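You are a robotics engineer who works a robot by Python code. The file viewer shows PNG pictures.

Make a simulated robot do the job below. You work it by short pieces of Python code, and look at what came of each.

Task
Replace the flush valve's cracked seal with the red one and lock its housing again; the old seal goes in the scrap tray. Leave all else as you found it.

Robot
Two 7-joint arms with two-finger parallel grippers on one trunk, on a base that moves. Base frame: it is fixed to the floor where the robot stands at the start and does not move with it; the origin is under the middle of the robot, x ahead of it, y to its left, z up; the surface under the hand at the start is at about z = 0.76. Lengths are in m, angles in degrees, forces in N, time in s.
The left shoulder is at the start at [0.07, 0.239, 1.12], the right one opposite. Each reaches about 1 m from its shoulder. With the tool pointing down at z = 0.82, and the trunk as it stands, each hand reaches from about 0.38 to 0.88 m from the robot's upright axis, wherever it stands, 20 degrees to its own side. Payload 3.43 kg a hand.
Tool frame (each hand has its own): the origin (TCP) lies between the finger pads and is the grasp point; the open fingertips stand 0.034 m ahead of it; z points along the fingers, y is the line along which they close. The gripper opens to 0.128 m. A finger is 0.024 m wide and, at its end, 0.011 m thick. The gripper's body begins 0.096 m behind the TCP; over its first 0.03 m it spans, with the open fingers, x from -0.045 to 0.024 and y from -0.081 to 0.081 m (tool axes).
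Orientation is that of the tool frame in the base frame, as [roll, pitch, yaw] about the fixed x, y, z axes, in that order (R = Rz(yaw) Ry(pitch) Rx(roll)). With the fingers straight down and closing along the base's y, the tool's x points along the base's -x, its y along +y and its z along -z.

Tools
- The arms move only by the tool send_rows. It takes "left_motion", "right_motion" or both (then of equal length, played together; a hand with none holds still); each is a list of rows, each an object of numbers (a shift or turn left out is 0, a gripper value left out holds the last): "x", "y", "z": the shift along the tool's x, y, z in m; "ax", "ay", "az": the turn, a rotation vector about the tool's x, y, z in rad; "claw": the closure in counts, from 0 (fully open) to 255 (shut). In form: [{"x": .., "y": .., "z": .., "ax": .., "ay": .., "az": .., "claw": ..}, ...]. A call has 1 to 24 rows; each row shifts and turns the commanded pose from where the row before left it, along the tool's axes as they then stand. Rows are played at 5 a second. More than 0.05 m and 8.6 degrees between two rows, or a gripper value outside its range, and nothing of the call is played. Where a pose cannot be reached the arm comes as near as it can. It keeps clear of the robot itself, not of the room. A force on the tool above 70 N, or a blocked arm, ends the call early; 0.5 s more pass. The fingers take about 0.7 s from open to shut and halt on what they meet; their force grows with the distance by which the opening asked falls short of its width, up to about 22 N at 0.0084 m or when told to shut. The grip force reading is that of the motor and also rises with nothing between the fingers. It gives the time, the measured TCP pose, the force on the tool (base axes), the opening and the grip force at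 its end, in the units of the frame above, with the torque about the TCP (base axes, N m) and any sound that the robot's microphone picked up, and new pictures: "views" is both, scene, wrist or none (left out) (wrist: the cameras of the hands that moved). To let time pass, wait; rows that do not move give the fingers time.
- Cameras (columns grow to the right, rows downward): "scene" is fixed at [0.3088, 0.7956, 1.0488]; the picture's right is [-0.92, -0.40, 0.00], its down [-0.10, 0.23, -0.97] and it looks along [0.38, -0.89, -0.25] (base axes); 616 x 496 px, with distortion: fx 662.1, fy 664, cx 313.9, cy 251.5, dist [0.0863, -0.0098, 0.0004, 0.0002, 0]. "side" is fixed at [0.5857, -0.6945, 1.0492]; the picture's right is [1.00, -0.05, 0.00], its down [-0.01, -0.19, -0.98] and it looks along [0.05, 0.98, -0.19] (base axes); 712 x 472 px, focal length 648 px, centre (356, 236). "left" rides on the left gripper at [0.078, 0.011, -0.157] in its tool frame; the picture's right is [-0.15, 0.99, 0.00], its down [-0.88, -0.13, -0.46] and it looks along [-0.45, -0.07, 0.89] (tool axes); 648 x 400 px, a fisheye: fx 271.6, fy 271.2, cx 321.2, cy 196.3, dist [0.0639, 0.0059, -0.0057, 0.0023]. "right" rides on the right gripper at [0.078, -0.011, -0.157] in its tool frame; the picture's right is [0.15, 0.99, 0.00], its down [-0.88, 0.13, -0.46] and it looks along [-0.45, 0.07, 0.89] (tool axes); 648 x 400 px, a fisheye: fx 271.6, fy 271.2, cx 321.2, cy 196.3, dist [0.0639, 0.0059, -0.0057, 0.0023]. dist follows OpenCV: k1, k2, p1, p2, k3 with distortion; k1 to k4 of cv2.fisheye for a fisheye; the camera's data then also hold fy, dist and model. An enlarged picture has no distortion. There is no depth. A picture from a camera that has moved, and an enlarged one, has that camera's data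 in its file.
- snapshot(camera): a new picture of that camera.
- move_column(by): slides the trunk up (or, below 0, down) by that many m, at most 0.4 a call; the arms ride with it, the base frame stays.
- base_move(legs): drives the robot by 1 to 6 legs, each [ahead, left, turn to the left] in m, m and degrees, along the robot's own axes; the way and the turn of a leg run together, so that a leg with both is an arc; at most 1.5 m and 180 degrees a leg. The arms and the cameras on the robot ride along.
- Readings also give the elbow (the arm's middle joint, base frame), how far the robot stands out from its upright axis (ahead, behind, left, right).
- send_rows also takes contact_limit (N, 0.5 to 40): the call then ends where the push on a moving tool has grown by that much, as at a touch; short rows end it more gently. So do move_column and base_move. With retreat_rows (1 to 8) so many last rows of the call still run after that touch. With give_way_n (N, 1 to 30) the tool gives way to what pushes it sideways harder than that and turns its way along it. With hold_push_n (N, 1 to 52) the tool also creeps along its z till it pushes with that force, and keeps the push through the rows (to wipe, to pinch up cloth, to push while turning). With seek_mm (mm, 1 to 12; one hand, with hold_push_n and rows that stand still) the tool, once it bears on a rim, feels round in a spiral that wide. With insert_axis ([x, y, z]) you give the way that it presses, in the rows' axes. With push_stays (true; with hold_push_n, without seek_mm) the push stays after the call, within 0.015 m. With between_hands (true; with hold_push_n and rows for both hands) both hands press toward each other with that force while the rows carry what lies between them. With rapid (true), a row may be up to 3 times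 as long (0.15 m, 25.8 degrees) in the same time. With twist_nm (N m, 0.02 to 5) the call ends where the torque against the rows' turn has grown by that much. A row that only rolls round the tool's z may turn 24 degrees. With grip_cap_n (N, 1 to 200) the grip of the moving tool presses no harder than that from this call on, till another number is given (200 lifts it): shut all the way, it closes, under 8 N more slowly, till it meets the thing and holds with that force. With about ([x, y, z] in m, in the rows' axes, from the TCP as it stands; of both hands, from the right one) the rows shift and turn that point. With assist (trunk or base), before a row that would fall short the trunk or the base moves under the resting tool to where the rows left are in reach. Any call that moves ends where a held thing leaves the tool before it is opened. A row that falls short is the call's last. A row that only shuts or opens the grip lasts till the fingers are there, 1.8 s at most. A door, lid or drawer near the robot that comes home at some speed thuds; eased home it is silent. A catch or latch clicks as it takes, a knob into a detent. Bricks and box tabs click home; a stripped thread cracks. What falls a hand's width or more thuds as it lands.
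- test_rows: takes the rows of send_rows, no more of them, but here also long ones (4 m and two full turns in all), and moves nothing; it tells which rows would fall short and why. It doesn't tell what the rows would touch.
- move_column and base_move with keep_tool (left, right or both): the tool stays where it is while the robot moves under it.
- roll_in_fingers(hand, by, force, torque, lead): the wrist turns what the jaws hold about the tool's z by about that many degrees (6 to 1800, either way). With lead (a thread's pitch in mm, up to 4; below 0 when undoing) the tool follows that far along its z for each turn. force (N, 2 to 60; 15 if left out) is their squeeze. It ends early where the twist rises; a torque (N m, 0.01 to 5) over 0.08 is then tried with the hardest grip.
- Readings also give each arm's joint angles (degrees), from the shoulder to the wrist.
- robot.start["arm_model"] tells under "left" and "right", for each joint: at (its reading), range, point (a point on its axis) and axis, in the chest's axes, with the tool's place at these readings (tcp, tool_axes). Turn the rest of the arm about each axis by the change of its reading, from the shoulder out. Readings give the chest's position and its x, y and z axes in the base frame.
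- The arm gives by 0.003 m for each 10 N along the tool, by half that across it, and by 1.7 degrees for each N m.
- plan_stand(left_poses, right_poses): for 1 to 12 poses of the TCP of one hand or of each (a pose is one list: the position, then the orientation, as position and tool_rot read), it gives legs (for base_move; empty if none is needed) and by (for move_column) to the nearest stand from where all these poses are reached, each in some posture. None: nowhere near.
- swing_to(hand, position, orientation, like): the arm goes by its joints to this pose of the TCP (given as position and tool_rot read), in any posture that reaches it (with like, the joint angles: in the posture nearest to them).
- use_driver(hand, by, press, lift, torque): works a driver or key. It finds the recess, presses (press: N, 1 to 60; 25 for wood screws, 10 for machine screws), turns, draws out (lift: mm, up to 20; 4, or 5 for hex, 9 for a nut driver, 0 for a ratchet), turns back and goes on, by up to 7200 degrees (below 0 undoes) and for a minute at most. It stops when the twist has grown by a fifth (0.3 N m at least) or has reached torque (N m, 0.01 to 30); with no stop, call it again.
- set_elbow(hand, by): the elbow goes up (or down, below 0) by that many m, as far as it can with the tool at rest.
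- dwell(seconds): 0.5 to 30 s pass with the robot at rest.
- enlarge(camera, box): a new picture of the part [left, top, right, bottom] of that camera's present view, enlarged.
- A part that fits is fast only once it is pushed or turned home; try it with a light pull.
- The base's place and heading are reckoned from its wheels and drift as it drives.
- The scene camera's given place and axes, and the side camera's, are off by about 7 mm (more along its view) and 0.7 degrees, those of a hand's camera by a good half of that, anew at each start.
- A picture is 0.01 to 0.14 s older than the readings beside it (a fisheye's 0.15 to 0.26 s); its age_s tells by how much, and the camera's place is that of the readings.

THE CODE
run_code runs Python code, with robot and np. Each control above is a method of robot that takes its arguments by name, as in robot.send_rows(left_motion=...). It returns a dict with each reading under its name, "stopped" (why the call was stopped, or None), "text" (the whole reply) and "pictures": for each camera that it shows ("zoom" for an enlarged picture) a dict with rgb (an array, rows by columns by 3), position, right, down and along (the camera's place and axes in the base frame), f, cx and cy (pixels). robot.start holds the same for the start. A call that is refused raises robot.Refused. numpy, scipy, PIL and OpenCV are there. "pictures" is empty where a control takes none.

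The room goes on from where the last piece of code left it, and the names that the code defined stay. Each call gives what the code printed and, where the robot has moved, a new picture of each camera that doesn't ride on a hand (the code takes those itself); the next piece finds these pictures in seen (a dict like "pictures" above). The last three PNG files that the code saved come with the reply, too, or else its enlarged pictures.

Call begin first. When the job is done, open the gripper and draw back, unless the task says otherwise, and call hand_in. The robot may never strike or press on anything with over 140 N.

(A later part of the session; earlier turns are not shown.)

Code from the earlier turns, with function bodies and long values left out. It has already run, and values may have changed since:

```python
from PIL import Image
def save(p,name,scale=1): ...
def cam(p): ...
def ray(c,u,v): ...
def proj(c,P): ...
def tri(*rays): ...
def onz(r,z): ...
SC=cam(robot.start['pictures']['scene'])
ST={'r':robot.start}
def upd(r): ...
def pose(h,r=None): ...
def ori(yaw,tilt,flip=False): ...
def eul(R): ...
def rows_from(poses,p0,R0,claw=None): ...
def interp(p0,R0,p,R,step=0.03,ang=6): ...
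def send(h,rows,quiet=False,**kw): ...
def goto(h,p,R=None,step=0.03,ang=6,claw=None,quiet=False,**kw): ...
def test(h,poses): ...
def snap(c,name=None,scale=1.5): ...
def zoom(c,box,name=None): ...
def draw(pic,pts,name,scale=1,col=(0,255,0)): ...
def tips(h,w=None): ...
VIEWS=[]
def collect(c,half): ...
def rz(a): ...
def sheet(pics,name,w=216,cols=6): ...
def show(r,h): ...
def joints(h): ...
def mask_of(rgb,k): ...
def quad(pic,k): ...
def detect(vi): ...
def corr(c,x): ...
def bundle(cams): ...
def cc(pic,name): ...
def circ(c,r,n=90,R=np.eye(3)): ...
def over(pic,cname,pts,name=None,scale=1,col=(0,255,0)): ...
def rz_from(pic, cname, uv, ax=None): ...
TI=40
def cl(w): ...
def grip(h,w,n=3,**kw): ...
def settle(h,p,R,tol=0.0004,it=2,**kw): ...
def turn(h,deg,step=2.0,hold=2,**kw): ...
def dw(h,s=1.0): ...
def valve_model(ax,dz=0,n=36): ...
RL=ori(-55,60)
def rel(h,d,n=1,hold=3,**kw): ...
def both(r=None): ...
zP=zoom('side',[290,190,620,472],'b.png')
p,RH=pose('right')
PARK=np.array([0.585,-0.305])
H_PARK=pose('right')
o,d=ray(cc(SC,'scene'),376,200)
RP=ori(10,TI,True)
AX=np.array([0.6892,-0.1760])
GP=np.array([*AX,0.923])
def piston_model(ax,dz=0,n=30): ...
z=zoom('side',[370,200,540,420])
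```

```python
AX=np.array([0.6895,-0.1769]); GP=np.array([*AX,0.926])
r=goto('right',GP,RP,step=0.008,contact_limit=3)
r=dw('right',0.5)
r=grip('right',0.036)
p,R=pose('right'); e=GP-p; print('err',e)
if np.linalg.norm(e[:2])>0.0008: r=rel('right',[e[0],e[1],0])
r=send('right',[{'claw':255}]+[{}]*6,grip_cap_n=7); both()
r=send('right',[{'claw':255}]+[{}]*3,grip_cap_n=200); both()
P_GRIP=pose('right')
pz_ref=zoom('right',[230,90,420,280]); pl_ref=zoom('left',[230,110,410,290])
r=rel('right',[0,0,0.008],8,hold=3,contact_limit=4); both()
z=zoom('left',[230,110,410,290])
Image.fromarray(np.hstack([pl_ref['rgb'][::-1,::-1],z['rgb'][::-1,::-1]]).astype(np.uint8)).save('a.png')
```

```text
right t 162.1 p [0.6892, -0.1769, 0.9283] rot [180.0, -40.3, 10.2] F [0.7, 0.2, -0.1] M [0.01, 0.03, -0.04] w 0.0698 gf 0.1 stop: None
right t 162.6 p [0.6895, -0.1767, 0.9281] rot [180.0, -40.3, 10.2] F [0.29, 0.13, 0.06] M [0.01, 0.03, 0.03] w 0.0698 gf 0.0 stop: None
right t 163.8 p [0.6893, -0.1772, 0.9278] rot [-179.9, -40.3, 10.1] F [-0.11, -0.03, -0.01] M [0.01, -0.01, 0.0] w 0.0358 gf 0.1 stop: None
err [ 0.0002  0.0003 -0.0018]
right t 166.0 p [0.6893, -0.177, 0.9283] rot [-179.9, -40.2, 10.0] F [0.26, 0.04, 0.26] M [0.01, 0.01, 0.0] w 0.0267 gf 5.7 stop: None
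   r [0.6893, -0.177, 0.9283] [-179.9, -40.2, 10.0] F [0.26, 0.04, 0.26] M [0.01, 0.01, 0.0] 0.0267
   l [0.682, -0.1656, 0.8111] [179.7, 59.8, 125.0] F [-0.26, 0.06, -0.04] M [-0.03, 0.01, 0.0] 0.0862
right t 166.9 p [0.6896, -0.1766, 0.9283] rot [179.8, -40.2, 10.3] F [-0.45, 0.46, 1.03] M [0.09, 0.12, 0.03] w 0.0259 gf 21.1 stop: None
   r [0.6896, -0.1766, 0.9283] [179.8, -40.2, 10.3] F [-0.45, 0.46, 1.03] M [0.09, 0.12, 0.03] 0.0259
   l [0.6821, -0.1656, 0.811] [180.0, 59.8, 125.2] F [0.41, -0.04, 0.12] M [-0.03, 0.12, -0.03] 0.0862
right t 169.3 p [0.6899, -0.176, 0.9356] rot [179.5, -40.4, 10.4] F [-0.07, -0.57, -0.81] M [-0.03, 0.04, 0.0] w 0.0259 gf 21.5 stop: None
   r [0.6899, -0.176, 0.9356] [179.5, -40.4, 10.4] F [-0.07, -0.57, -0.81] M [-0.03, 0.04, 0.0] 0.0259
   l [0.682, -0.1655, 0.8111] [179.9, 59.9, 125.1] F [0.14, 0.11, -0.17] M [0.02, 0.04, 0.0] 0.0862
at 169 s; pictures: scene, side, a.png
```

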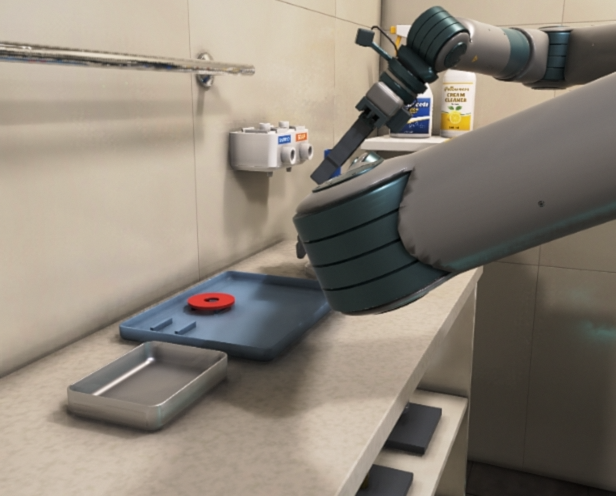

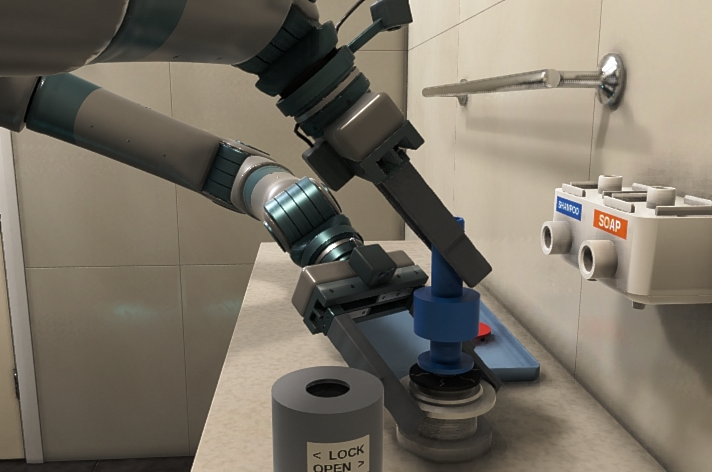

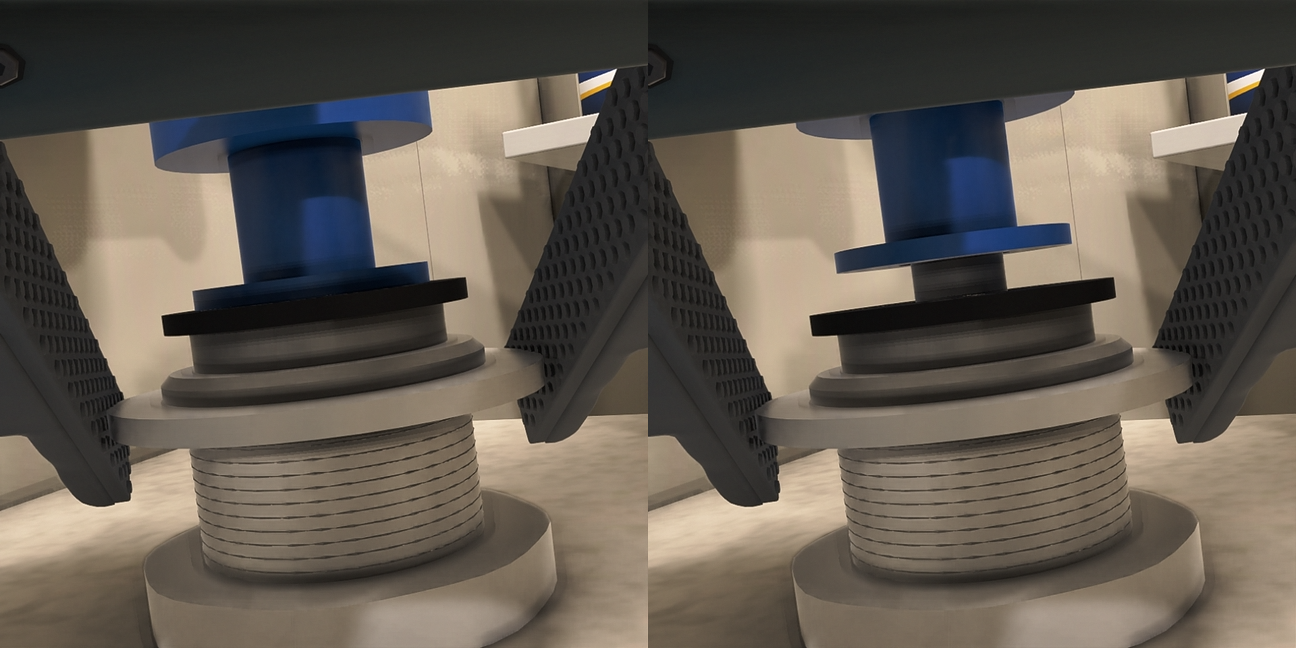

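```python
r=rel('right',[-0.0004,-0.0006,0.022],11,hold=3,contact_limit=2.5); both()
z1_=zoom('left',[230,110,410,290])
Image.fromarray(z1_['rgb'][::-1,::-1].astype(np.uint8)).save('a.png')
zoom('side',[370,300,520,440],'b.png')
```

```text
right t 172.3 p [0.689, -0.1771, 0.9582] rot [179.5, -40.4, 10.4] F [-0.1, 0.18, -0.47] M [0.03, 0.0, -0.05] w 0.0259 gf 21.1 stop: None
   r [0.689, -0.1771, 0.9582] [179.5, -40.4, 10.4] F [-0.1, 0.18, -0.47] M [0.03, 0.0, -0.05] 0.0259
   l [0.682, -0.1656, 0.8111] [179.8, 59.9, 125.1] F [-0.23, -0.01, -0.06] M [0.02, -0.01, 0.0] 0.0862
at 172 s; pictures: scene, side, a.png, b.png
```

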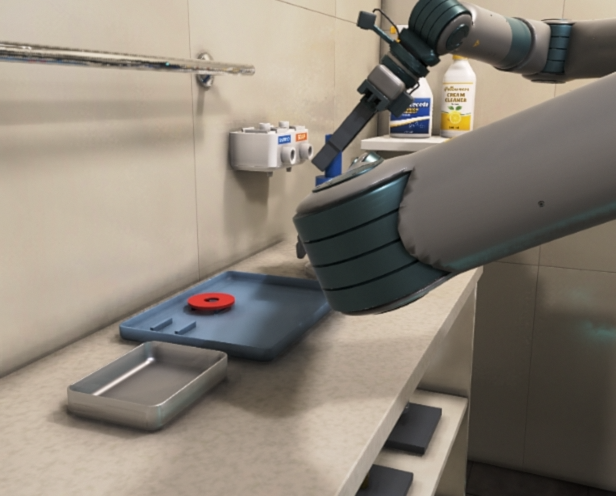

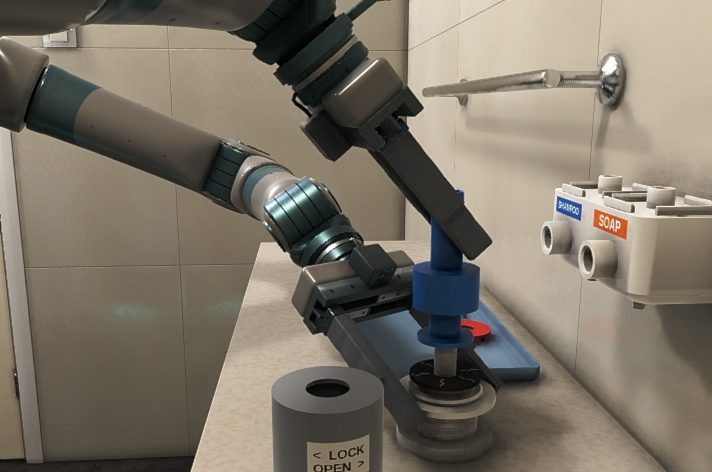

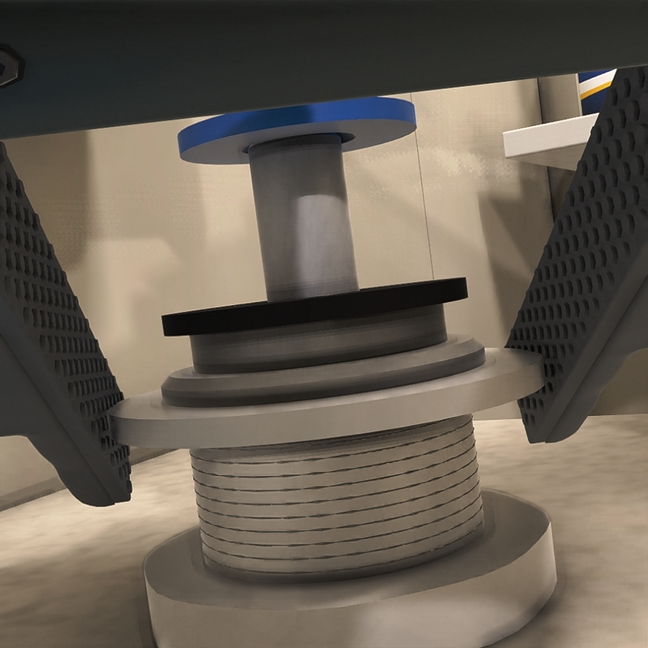

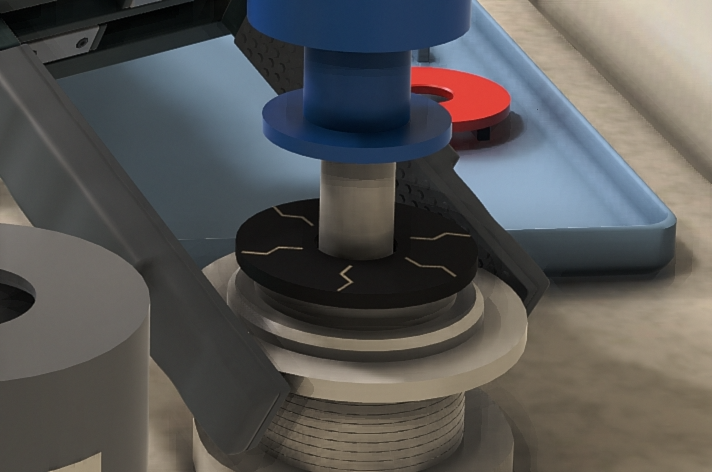

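```python
r=rel('right',[0,0,0.02],10,hold=3,contact_limit=2.5); both()
zoom('side',[370,280,520,420],'a.png'); P_UP1=pose('right')
r=rel('right',[0,0,0.02],10,hold=3,contact_limit=2.5); both()
zPost=zoom('side',[370,280,520,420],'b.png'); P_UP2=pose('right')
```

```text
right t 175.1 p [0.6884, -0.1774, 0.9803] rot [179.5, -40.4, 10.4] F [0.1, 0.1, -0.52] M [0.0, -0.01, 0.01] w 0.0259 gf 20.8 stop: None
   r [0.6884, -0.1774, 0.9803] [179.5, -40.4, 10.4] F [0.1, 0.1, -0.52] M [0.0, -0.01, 0.01] 0.0259
   l [0.682, -0.1656, 0.8111] [179.8, 59.9, 125.1] F [-0.01, 0.09, -0.07] M [0.03, 0.01, -0.01] 0.0862
right t 177.9 p [0.6904, -0.1766, 0.9987] rot [179.5, -40.4, 10.4] F [-0.32, -0.1, -0.28] M [0.0, 0.01, 0.0] w 0.0259 gf 21.4 stop: None
   r [0.6904, -0.1766, 0.9987] [179.5, -40.4, 10.4] F [-0.32, -0.1, -0.28] M [0.0, 0.01, 0.0] 0.0259
   l [0.682, -0.1656, 0.8111] [179.8, 59.9, 125.1] F [0.13, 0.21, -0.09] M [0.02, 0.02, -0.03] 0.0862
at 178 s; pictures: scene, side, a.png, b.png
```

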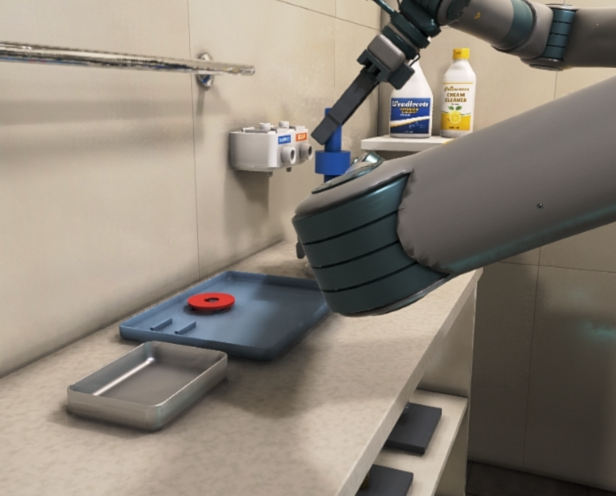

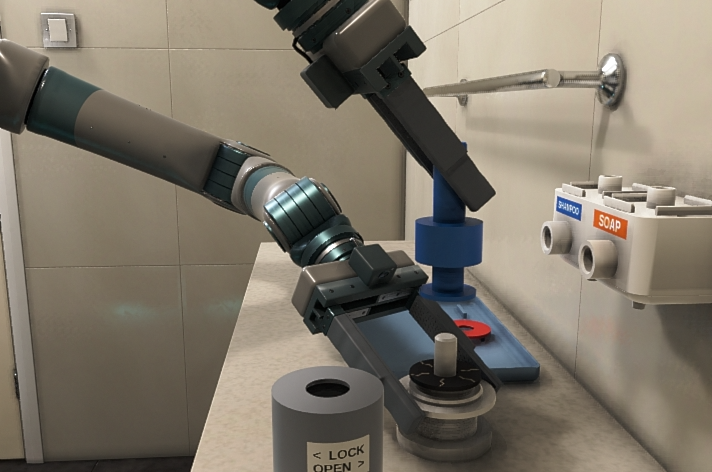

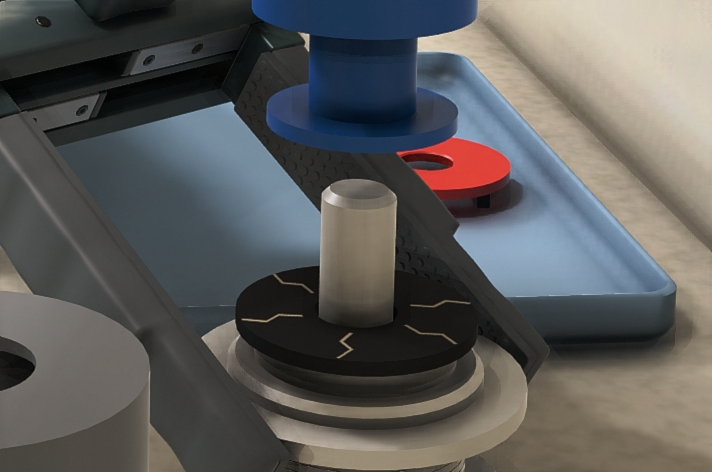

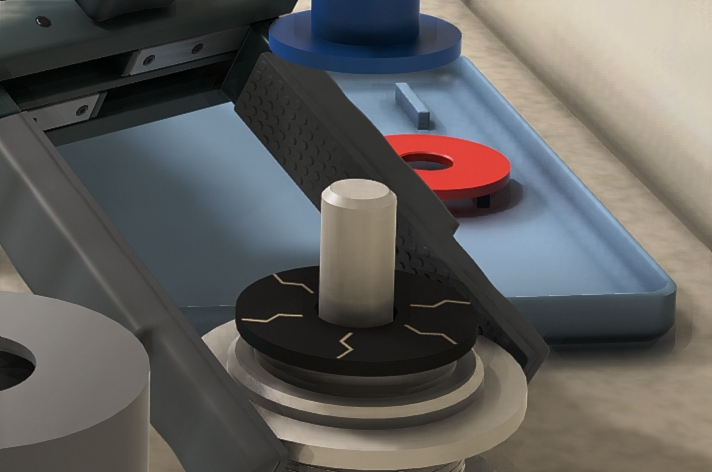

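```python
pz_hand=zoom('right',[230,90,420,280])
p,R=pose('right')
r=goto('right',[0.66,-0.21,1.05],R,step=0.02)
r=goto('right',[0.57,-0.35,1.06],R,step=0.025); joints('right')
r=send('left',[{'claw':cl(0.095)},{},{},{'claw':cl(0.115)},{},{}])
r=rel('left',-0.07*RL[:,2],7,hold=0)
r=rel('left',[-0.03,0.05,0.07],4,hold=1); joints('left')
zB=zoom('side',[370,320,520,472],'a.png')
RS=ori(-35,30,True)
p,R=pose('left')
Rm=ori(-35,40)
test('left',[([0.62,0.0,0.97],Rm),([0.62,0.0,0.97],Rm@rz(90)),([0.62,0.0,0.97],Rm@rz(179)),([0.68,-0.17,0.93],RS),([0.68,-0.17,0.85],RS),([0.68,-0.17,0.93],RS),([0.68,0.31,0.9],ori(0,30,True)),([0.68,0.31,0.80],ori(0,30,True)),([0.755,0.067,0.80],ori(0,30,True))])
```

```text
right t 179.2 p [0.6586, -0.2103, 1.0503] rot [179.5, -40.4, 10.4] F [0.6, -0.1, 0.2] M [0.02, 0.03, -0.02] w 0.0259 gf 21.0 stop: None
right t 181.4 p [0.5702, -0.3479, 1.0593] rot [179.5, -40.4, 10.4] F [0.4, -0.7, -0.1] M [0.01, -0.04, -0.02] w 0.0259 gf 21.5 stop: None
right [100.4, 72.2, -78.0, 129.8, -104.0, 78.1, 49.1] elbow [0.2303, -0.6379, 1.1465]
left t 183.5 p [0.6823, -0.1647, 0.8114] rot [180.0, 59.5, 125.0] F [0.04, -0.09, -0.21] M [0.0, 0.0, -0.05] w 0.1152 gf 0.1 stop: None
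left t 185.3 p [0.6473, -0.1168, 0.846] rot [179.9, 59.6, 125.2] F [0.7, 0.2, 0.0] M [0.03, -0.01, -0.02] w 0.1152 gf 0.2 stop: None
left t 186.7 p [0.6152, -0.0662, 0.9152] rot [179.9, 59.5, 125.0] F [0.4, -0.1, 0.1] M [0.0, -0.02, -0.01] w 0.1152 gf 0.0 stop: None
left [71.9, 31.0, -80.4, 118.7, -140.5, 47.8, -136.8] elbow [0.4348, 0.4307, 1.0014]
left hand would fall short: row 3, 4, 5, 6, 7, 8, 9 (row 3: joint 3, 7 at its end (1 is at the shoulder); short by 0.001 m and 70.0 degrees; another posture of the arm reaches the last pose; with assist the robot looks for a place from which the rows are in reach)
at 187 s; pictures: scene, side, a.png
```

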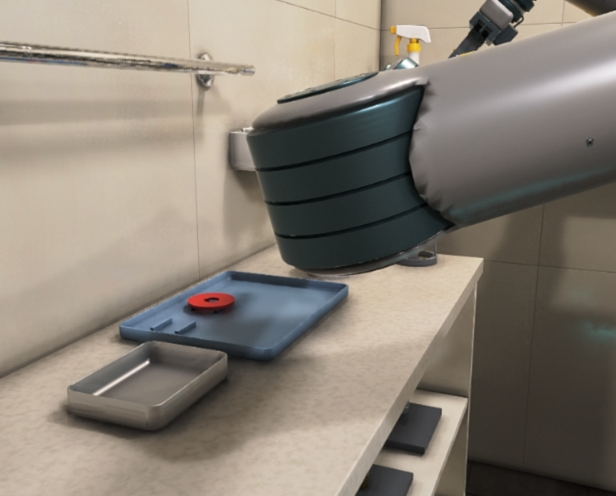

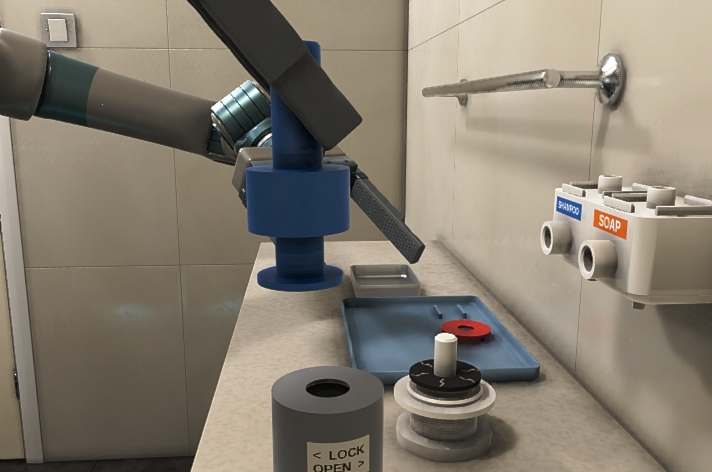

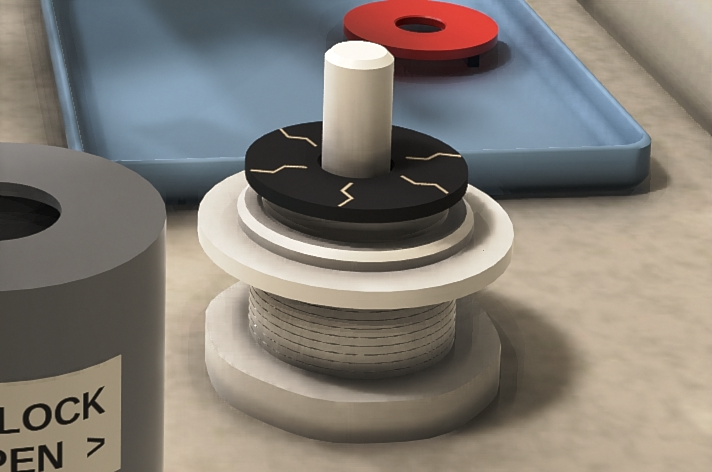

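```python
path=[([0.60,0.03,0.97],Rm),([0.60,0.03,0.97],Rm@rz(-90)),([0.60,0.03,0.97],Rm@rz(-179)),([0.68,-0.17,0.93],RS),([0.68,-0.17,0.85],RS),([0.68,-0.17,0.93],RS),([0.68,0.31,0.9],ori(0,30,True)),([0.68,0.31,0.80],ori(0,30,True)),([0.755,0.067,0.80],ori(0,30,True))]
p0,R0=pose('left')
t=robot.test_rows(left_motion=rows_from([(np.array(p,float),R) for p,R in path],p0,R0))['text']; print(t)
if 'every row' in t:
    for p,R in path[:3]: r=goto('left',p,R,ang=7); joints('left')
    r=goto('left',[0.66,-0.12,0.93],RS); joints('left'); r=dw('left',0.5)
    v=collect('left',42); save(v['full'],'a.png',1.5)
```

```text
every row is in reach
left t 188.7 p [0.6024, 0.0303, 0.9682] rot [179.7, 40.3, 145.0] F [-0.8, 0.7, -0.5] M [0.03, 0.01, 0.01] w 0.1152 gf 0.1 stop: None
left [85.5, 33.8, -78.1, 124.8, -121.6, 76.9, -123.1] elbow [0.4442, 0.4505, 1.0921]
left t 191.7 p [0.5973, 0.0289, 0.9711] rot [-140.2, -0.6, -125.1] F [0.1, -0.1, 0.5] M [0.02, 0.0, 0.0] w 0.1152 gf 0.0 stop: None
left [72.0, 29.4, -60.6, 124.7, -123.9, 89.6, -41.4] elbow [0.4447, 0.4238, 1.0102]
left t 194.7 p [0.6013, 0.0321, 0.9696] rot [-178.7, -40.1, -36.4] F [-0.1, 1.3, -1.1] M [0.0, 0.01, 0.0] w 0.1152 gf 0.0 stop: None
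left [62.8, 23.8, -49.0, 124.7, -129.1, 99.5, 40.1] elbow [0.4373, 0.389, 0.9525]
left t 196.5 p [0.6599, -0.1215, 0.9304] rot [-179.8, -29.9, -35.3] F [0.4, 0.9, 0.2] M [-0.02, 0.0, -0.02] w 0.1152 gf 0.0 stop: None
left [69.0, 3.2, -58.4, 95.2, -132.4, 97.4, 37.9] elbow [0.4767, 0.2368, 0.9798]
left t 197.0 p [0.66, -0.1216, 0.9302] rot [-179.8, -30.0, -35.3] F [0.39, 0.14, 0.17] M [0.0, -0.02, -0.02] w 0.1152 gf 0.2 stop: None
at 197 s; pictures: scene, side, a.png
```

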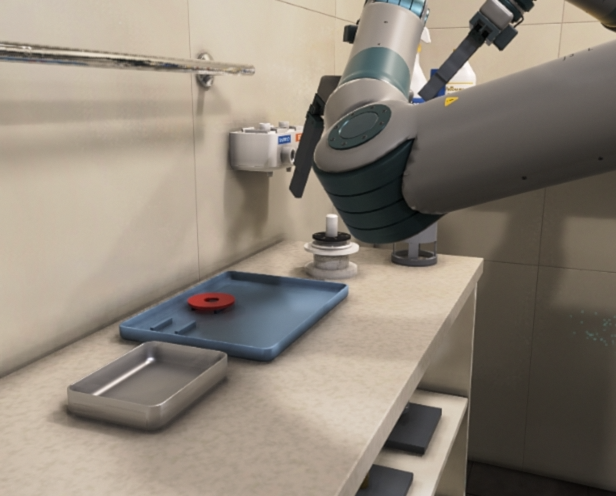

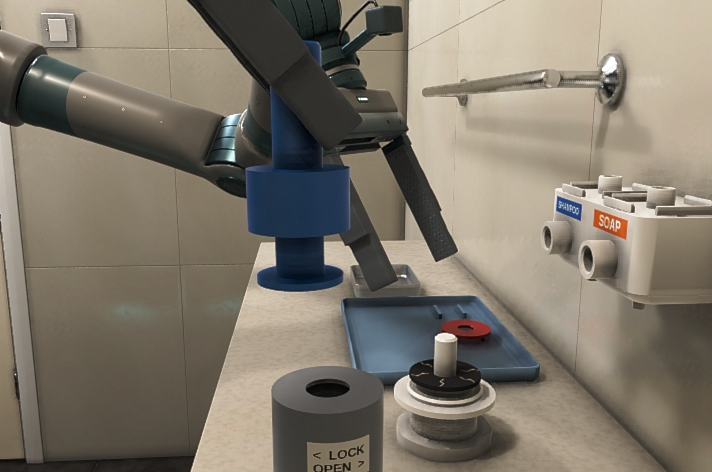

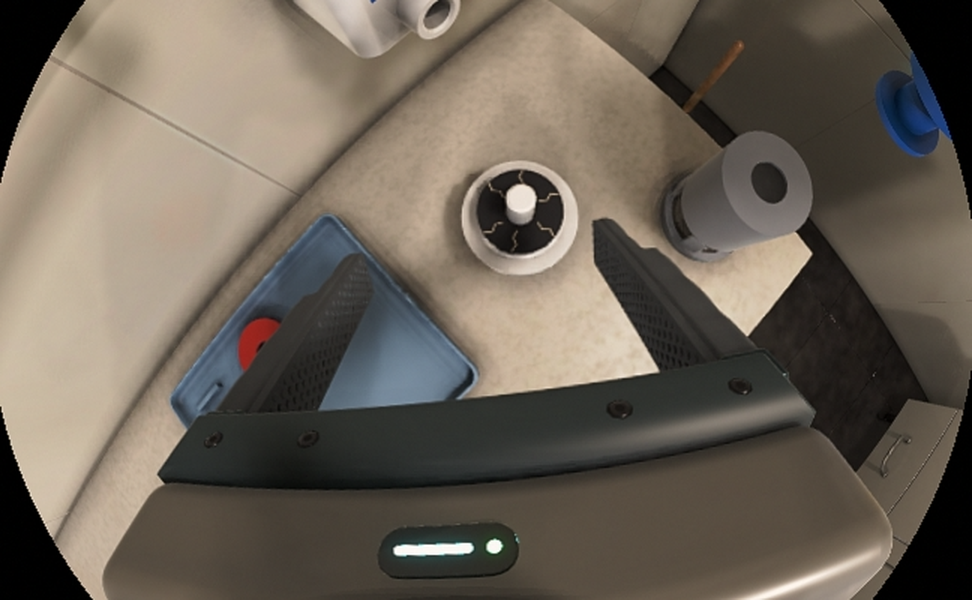

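```python
r=upd(robot.set_elbow(hand='left',by=0.10)); show(r,'left'); joints('left')
# contact point of the seal's centre in the tool frame
CS=np.array([-0.003,0,0.0285])
def tcp_for(center,R,c=None): return np.array(center,float)-R@(CS if c is None else c)
def lowest(h):
    return min(t[2] for t in tips(h))
AX=np.array([0.6897,-0.1770])
r=goto('left',tcp_for([*AX,0.875],RS),RS,step=0.02,claw=cl(0.082)); r=dw('left',0.6); joints('left')
def base_model(ax,n=30): return [circ([*ax,z],r,n) for r,z in[(0.0075,0.8575),(0.031,0.8235),(0.0438,0.806)]]
zl=zoom('left',[250,100,400,250]); over(zl,'left',base_model(AX)+[tips('left')],'a.png',1.5)
z=zoom('side',[370,290,520,440]); over(z,'side',base_model(AX)+[tips('left')],'b.png',1.6)
```

```text
left t 198.2 p [0.66, -0.1214, 0.9299] rot [-179.8, -30.2, -35.2] F [-0.1, 0.0, -0.4] M [-0.02, 0.0, 0.0] w 0.1152 gf 0.1 stop: None
left [83.8, 9.1, -78.6, 95.3, -118.5, 81.2, 49.5] elbow [0.4991, 0.2728, 1.0709]
left t 199.6 p [0.679, -0.1692, 0.9014] rot [-180.0, -29.8, -35.1] F [-0.3, 0.2, 0.2] M [-0.02, 0.01, 0.0] w 0.082 gf 0.0 stop: None
left t 200.2 p [0.679, -0.1693, 0.9015] rot [-180.0, -29.8, -35.1] F [0.02, 0.54, -0.03] M [0.0, -0.02, -0.01] w 0.082 gf 0.1 stop: None
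left [82.1, 2.4, -80.1, 85.0, -120.4, 77.7, 46.7] elbow [0.4984, 0.2249, 1.0642]
at 200 s; pictures: scene, side, a.png, b.png
```

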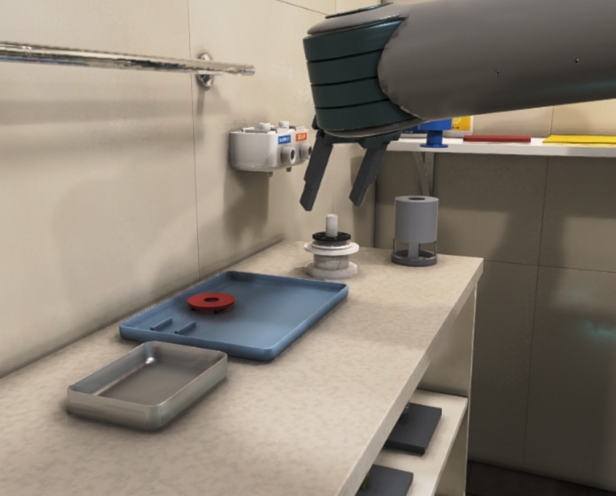

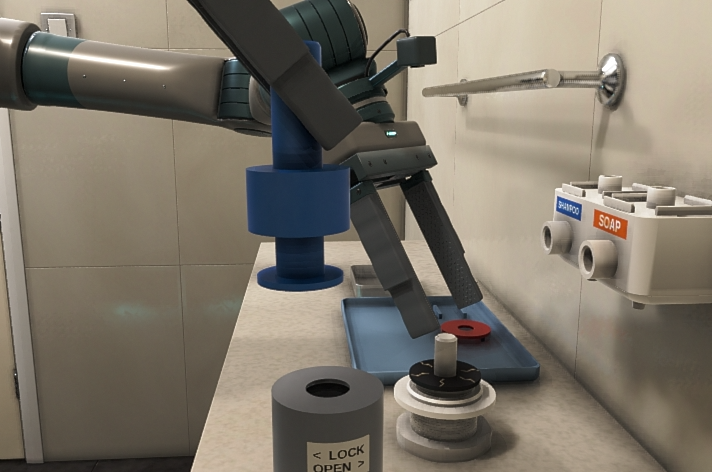

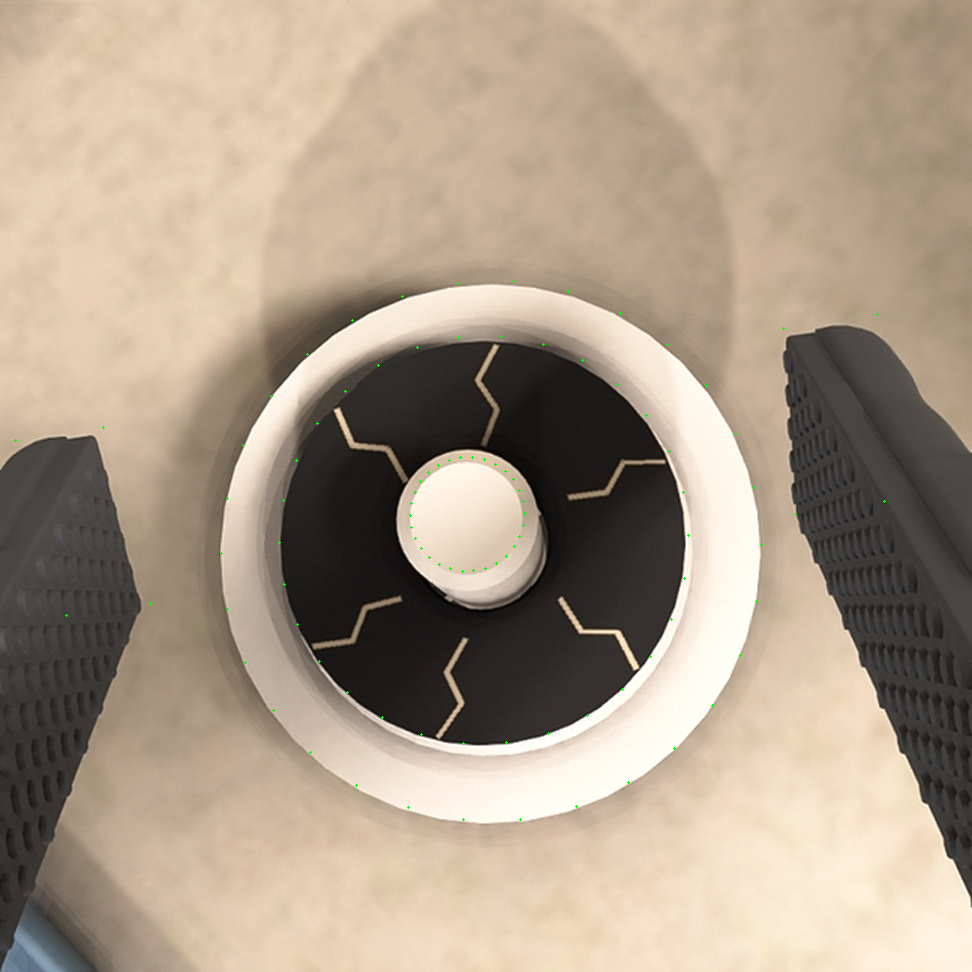

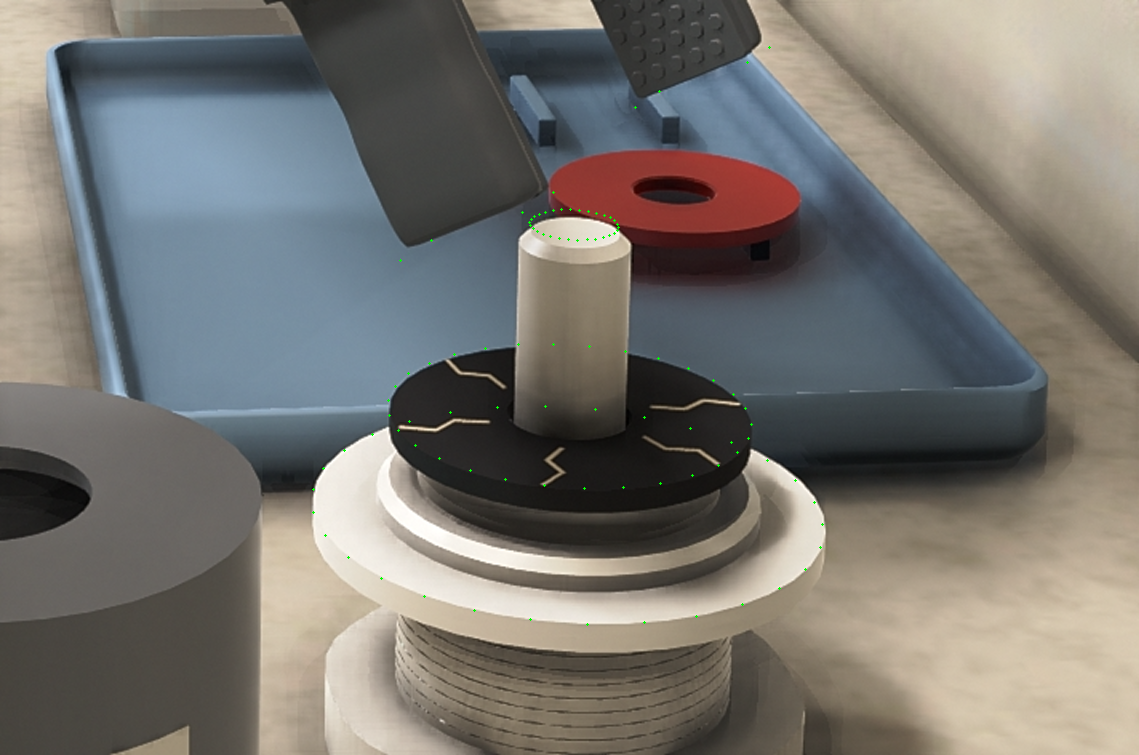

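```python
AX=np.array([0.6895,-0.1769]); ZS=0.8215
def fine(h,p,tol=0.0006,it=3,**kw):
    for i in range(it):
        e=np.array(p)-pose(h)[0]
        if np.linalg.norm(e)<tol: break
        r=rel(h,e*(1.0 if i==0 else 0.7),max(1,int(np.linalg.norm(e)/0.002)+1),hold=3,quiet=True,**kw)
        if r['stopped']: print(r['stopped']); break
    print('fine err',(np.array(p)-pose(h)[0])*1000); show(ST['r'],h)
r=goto('left',tcp_for([*AX,ZS+0.012],RS),RS,step=0.006,contact_limit=3)
fine('left',tcp_for([*AX,ZS+0.001],RS),contact_limit=3)
print('lowest',lowest('left'))
zl=zoom('left',[240,90,410,260]); over(zl,'left',base_model(AX)+[tips('left')],'a.png',1.3)
z=zoom('side',[380,330,510,440]); over(z,'side',[tips('left')],'b.png',1.6)
z=zoom('scene',[285,190,385,285],'c.png')
```

```text
left t 202.5 p [0.6808, -0.1711, 0.86] rot [179.7, -30.0, -35.0] F [0.4, 0.2, 1.3] M [0.03, -0.02, -0.04] w 0.082 gf 0.1 stop: None
fine err [-1.2447  1.3833 -0.2183]
left t 206.5 p [0.6812, -0.1716, 0.8489] rot [179.6, -30.1, -35.0] F [-0.18, 0.26, 0.12] M [0.02, 0.01, 0.02] w 0.082 gf 0.0 stop: None
lowest 0.8131533676233956
at 207 s; pictures: scene, side, a.png, b.png, c.png
```

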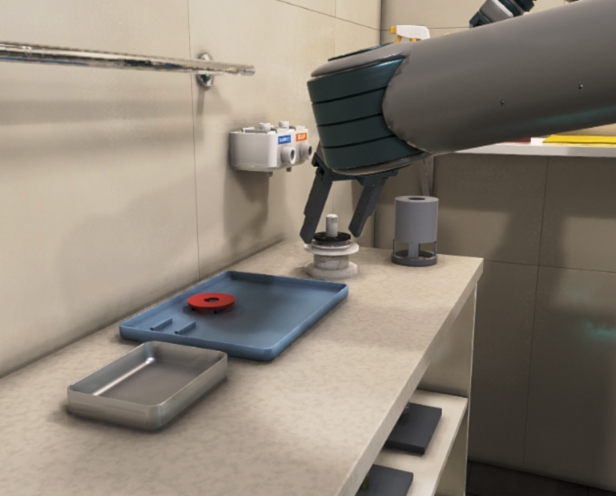

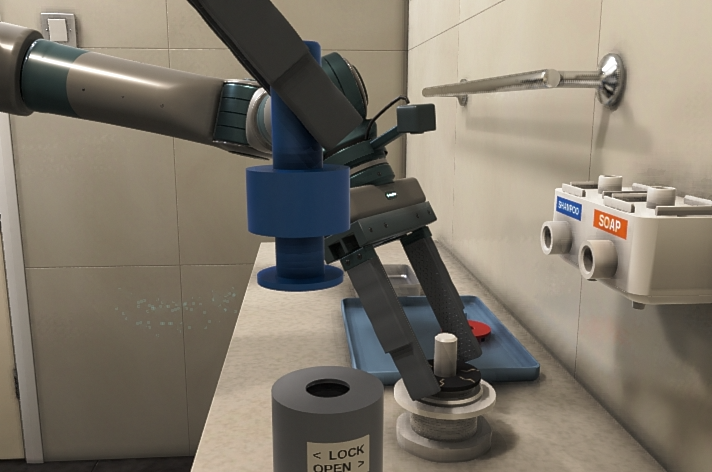

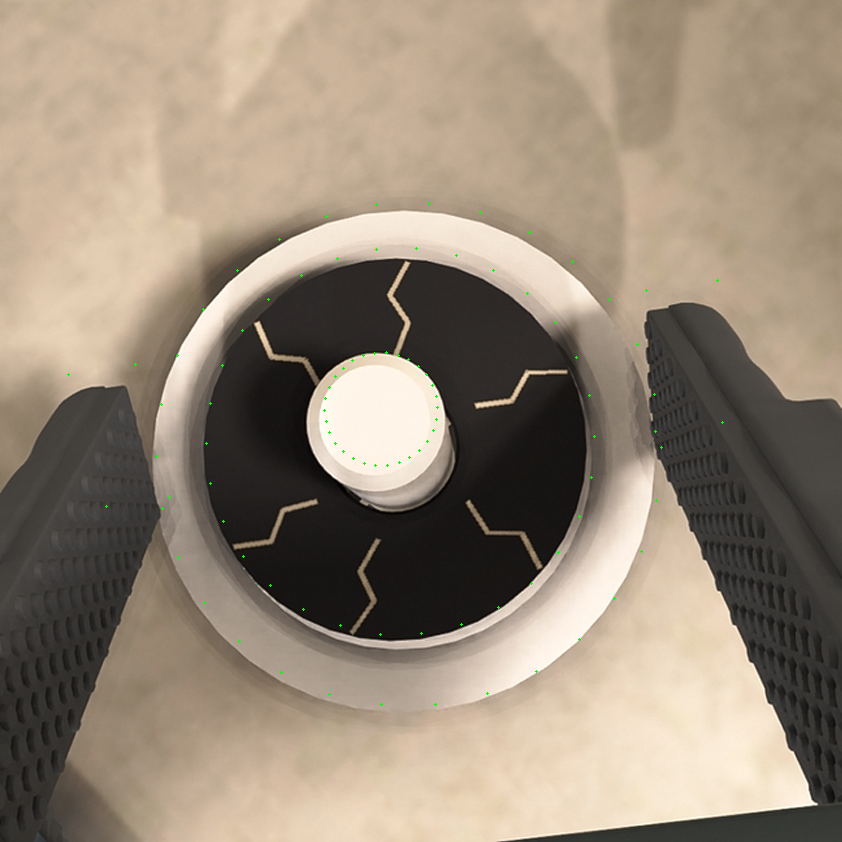

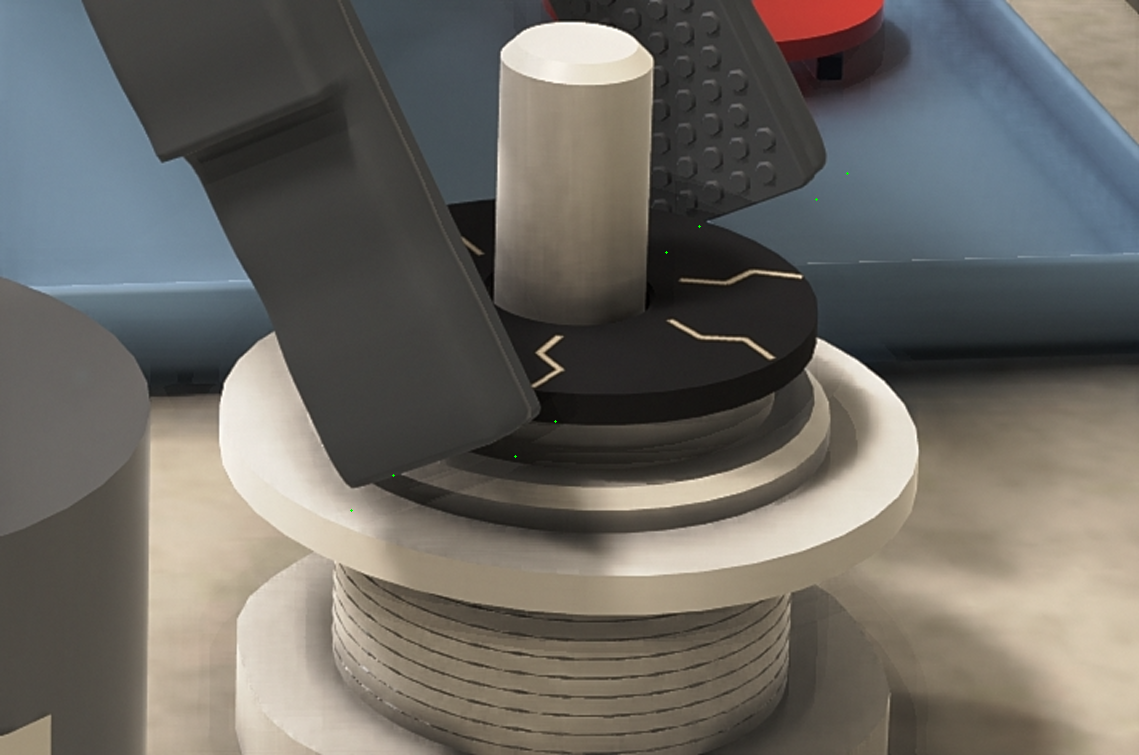

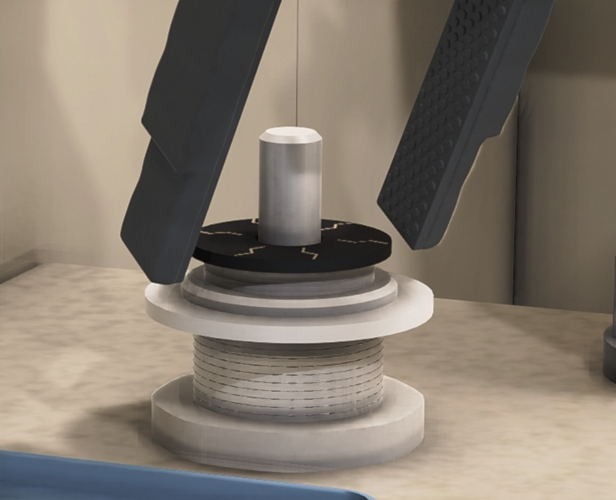

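```python
def snap(c,name=None,scale=1.5):
    r=upd(robot.snapshot(camera=c)); p=r['pictures'][c]
    if name: save(p,name,scale)
    return p
def zoom(c,box,name=None):
    r=upd(robot.enlarge(camera=c,box=[int(b) for b in box])); p=r['pictures']['zoom']
    if name: save(p,name)
    return p
print(list(robot.snapshot(camera='left').keys()))
r=rel('left',[-0.0003,0.0003,-0.0015],2,contact_limit=3)
r=grip('left',0.070)
r=send('left',[{'claw':255}]+[{}]*7,grip_cap_n=10)
S_GRIP=pose('left')
sl_ref=zoom('left',[240,90,410,260],'a.png')
z=zoom('side',[380,330,510,440],'b.png')
```

```text
['stopped', 'text', 'taken', 'pictures']
left t 207.7 p [0.6807, -0.17, 0.8478] rot [179.6, -30.1, -35.0] F [-0.43, 0.29, -0.02] M [-0.01, 0.01, 0.0] w 0.082 gf 0.0 stop: None
left t 208.9 p [0.6804, -0.1704, 0.8476] rot [179.7, -30.0, -34.9] F [0.24, -0.15, 0.13] M [0.01, -0.02, 0.0] w 0.0701 gf 0.0 stop: None
left t 211.3 p [0.6809, -0.1702, 0.8478] rot [179.8, -29.8, -35.1] F [-0.16, -0.1, 0.56] M [0.02, -0.01, -0.02] w 0.061 gf 8.8 stop: None
at 211 s; pictures: scene, side, a.png, b.png
```

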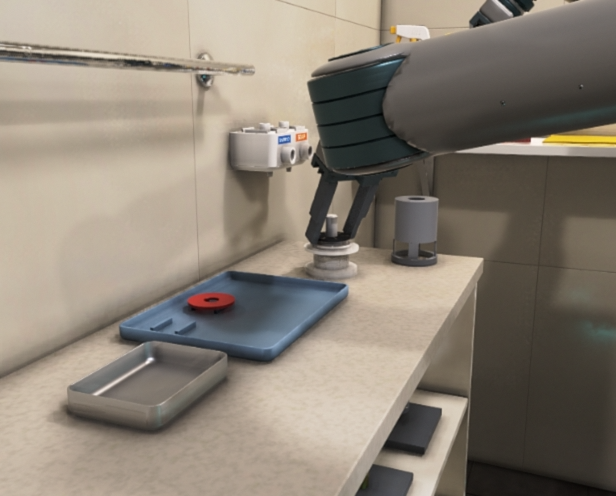

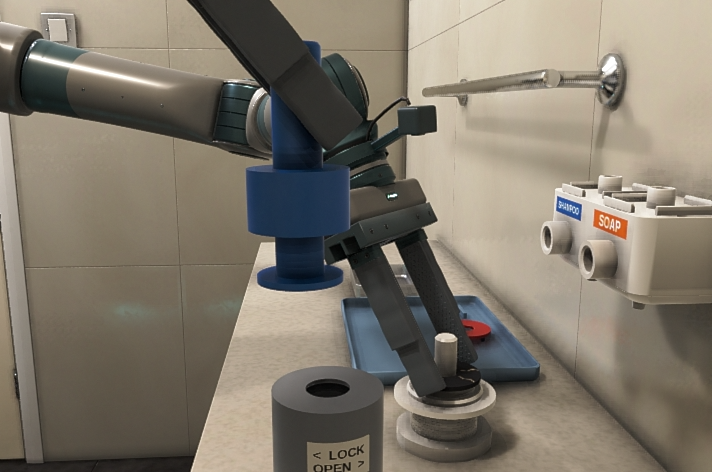

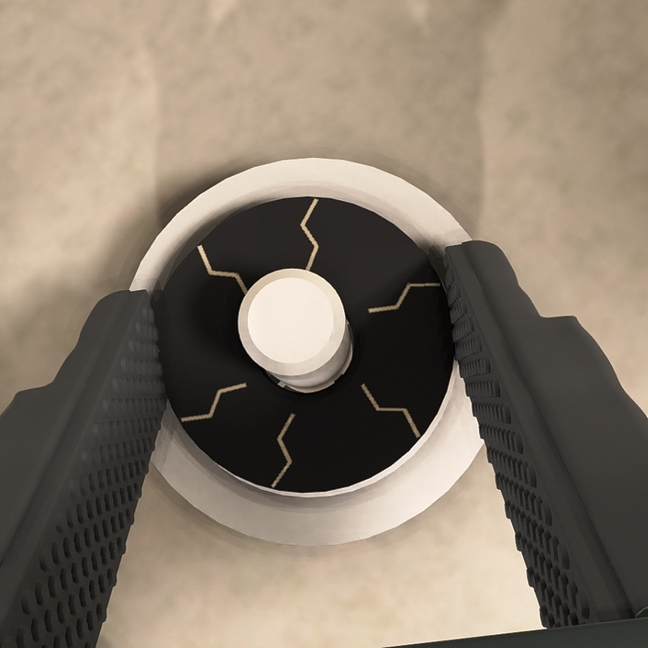

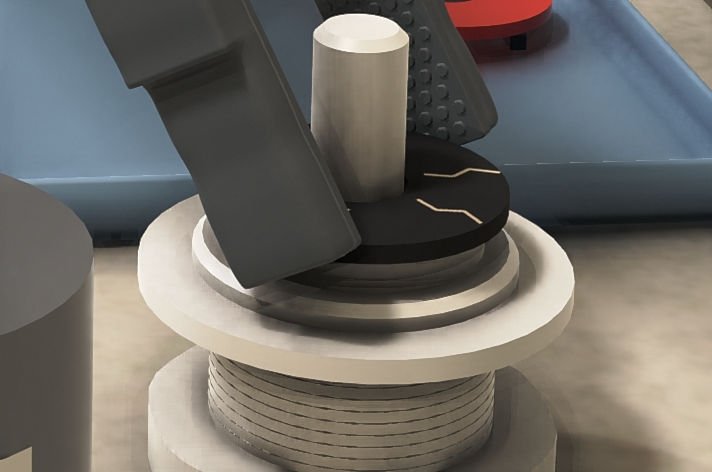

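```python
r=rel('left',[0,0,0.012],8,hold=2,contact_limit=2)
s1=zoom('side',[380,310,510,420]); l1=zoom('left',[240,90,410,260])
if not r['stopped']:
    r=rel('left',[0,0,0.030],15,hold=3,contact_limit=2)
S_UP=pose('left')
s2=zoom('side',[380,310,510,420]); l2=zoom('left',[240,90,410,260])
Image.fromarray(np.hstack([s1['rgb'],s2['rgb']]).astype(np.uint8)).save('a.png')
Image.fromarray(np.hstack([l1['rgb'],l2['rgb']]).astype(np.uint8)).save('b.png')
```

```text
left t 213.6 p [0.6794, -0.1696, 0.8597] rot [179.8, -29.8, -35.1] F [-0.31, -0.4, -0.18] M [0.03, -0.01, -0.01] w 0.061 gf 8.9 stop: None
left t 217.3 p [0.6794, -0.1704, 0.8883] rot [179.8, -29.8, -35.1] F [-0.18, -0.26, -0.22] M [0.02, -0.02, 0.0] w 0.061 gf 9.0 stop: None
at 217 s; pictures: scene, side, a.png, b.png
```

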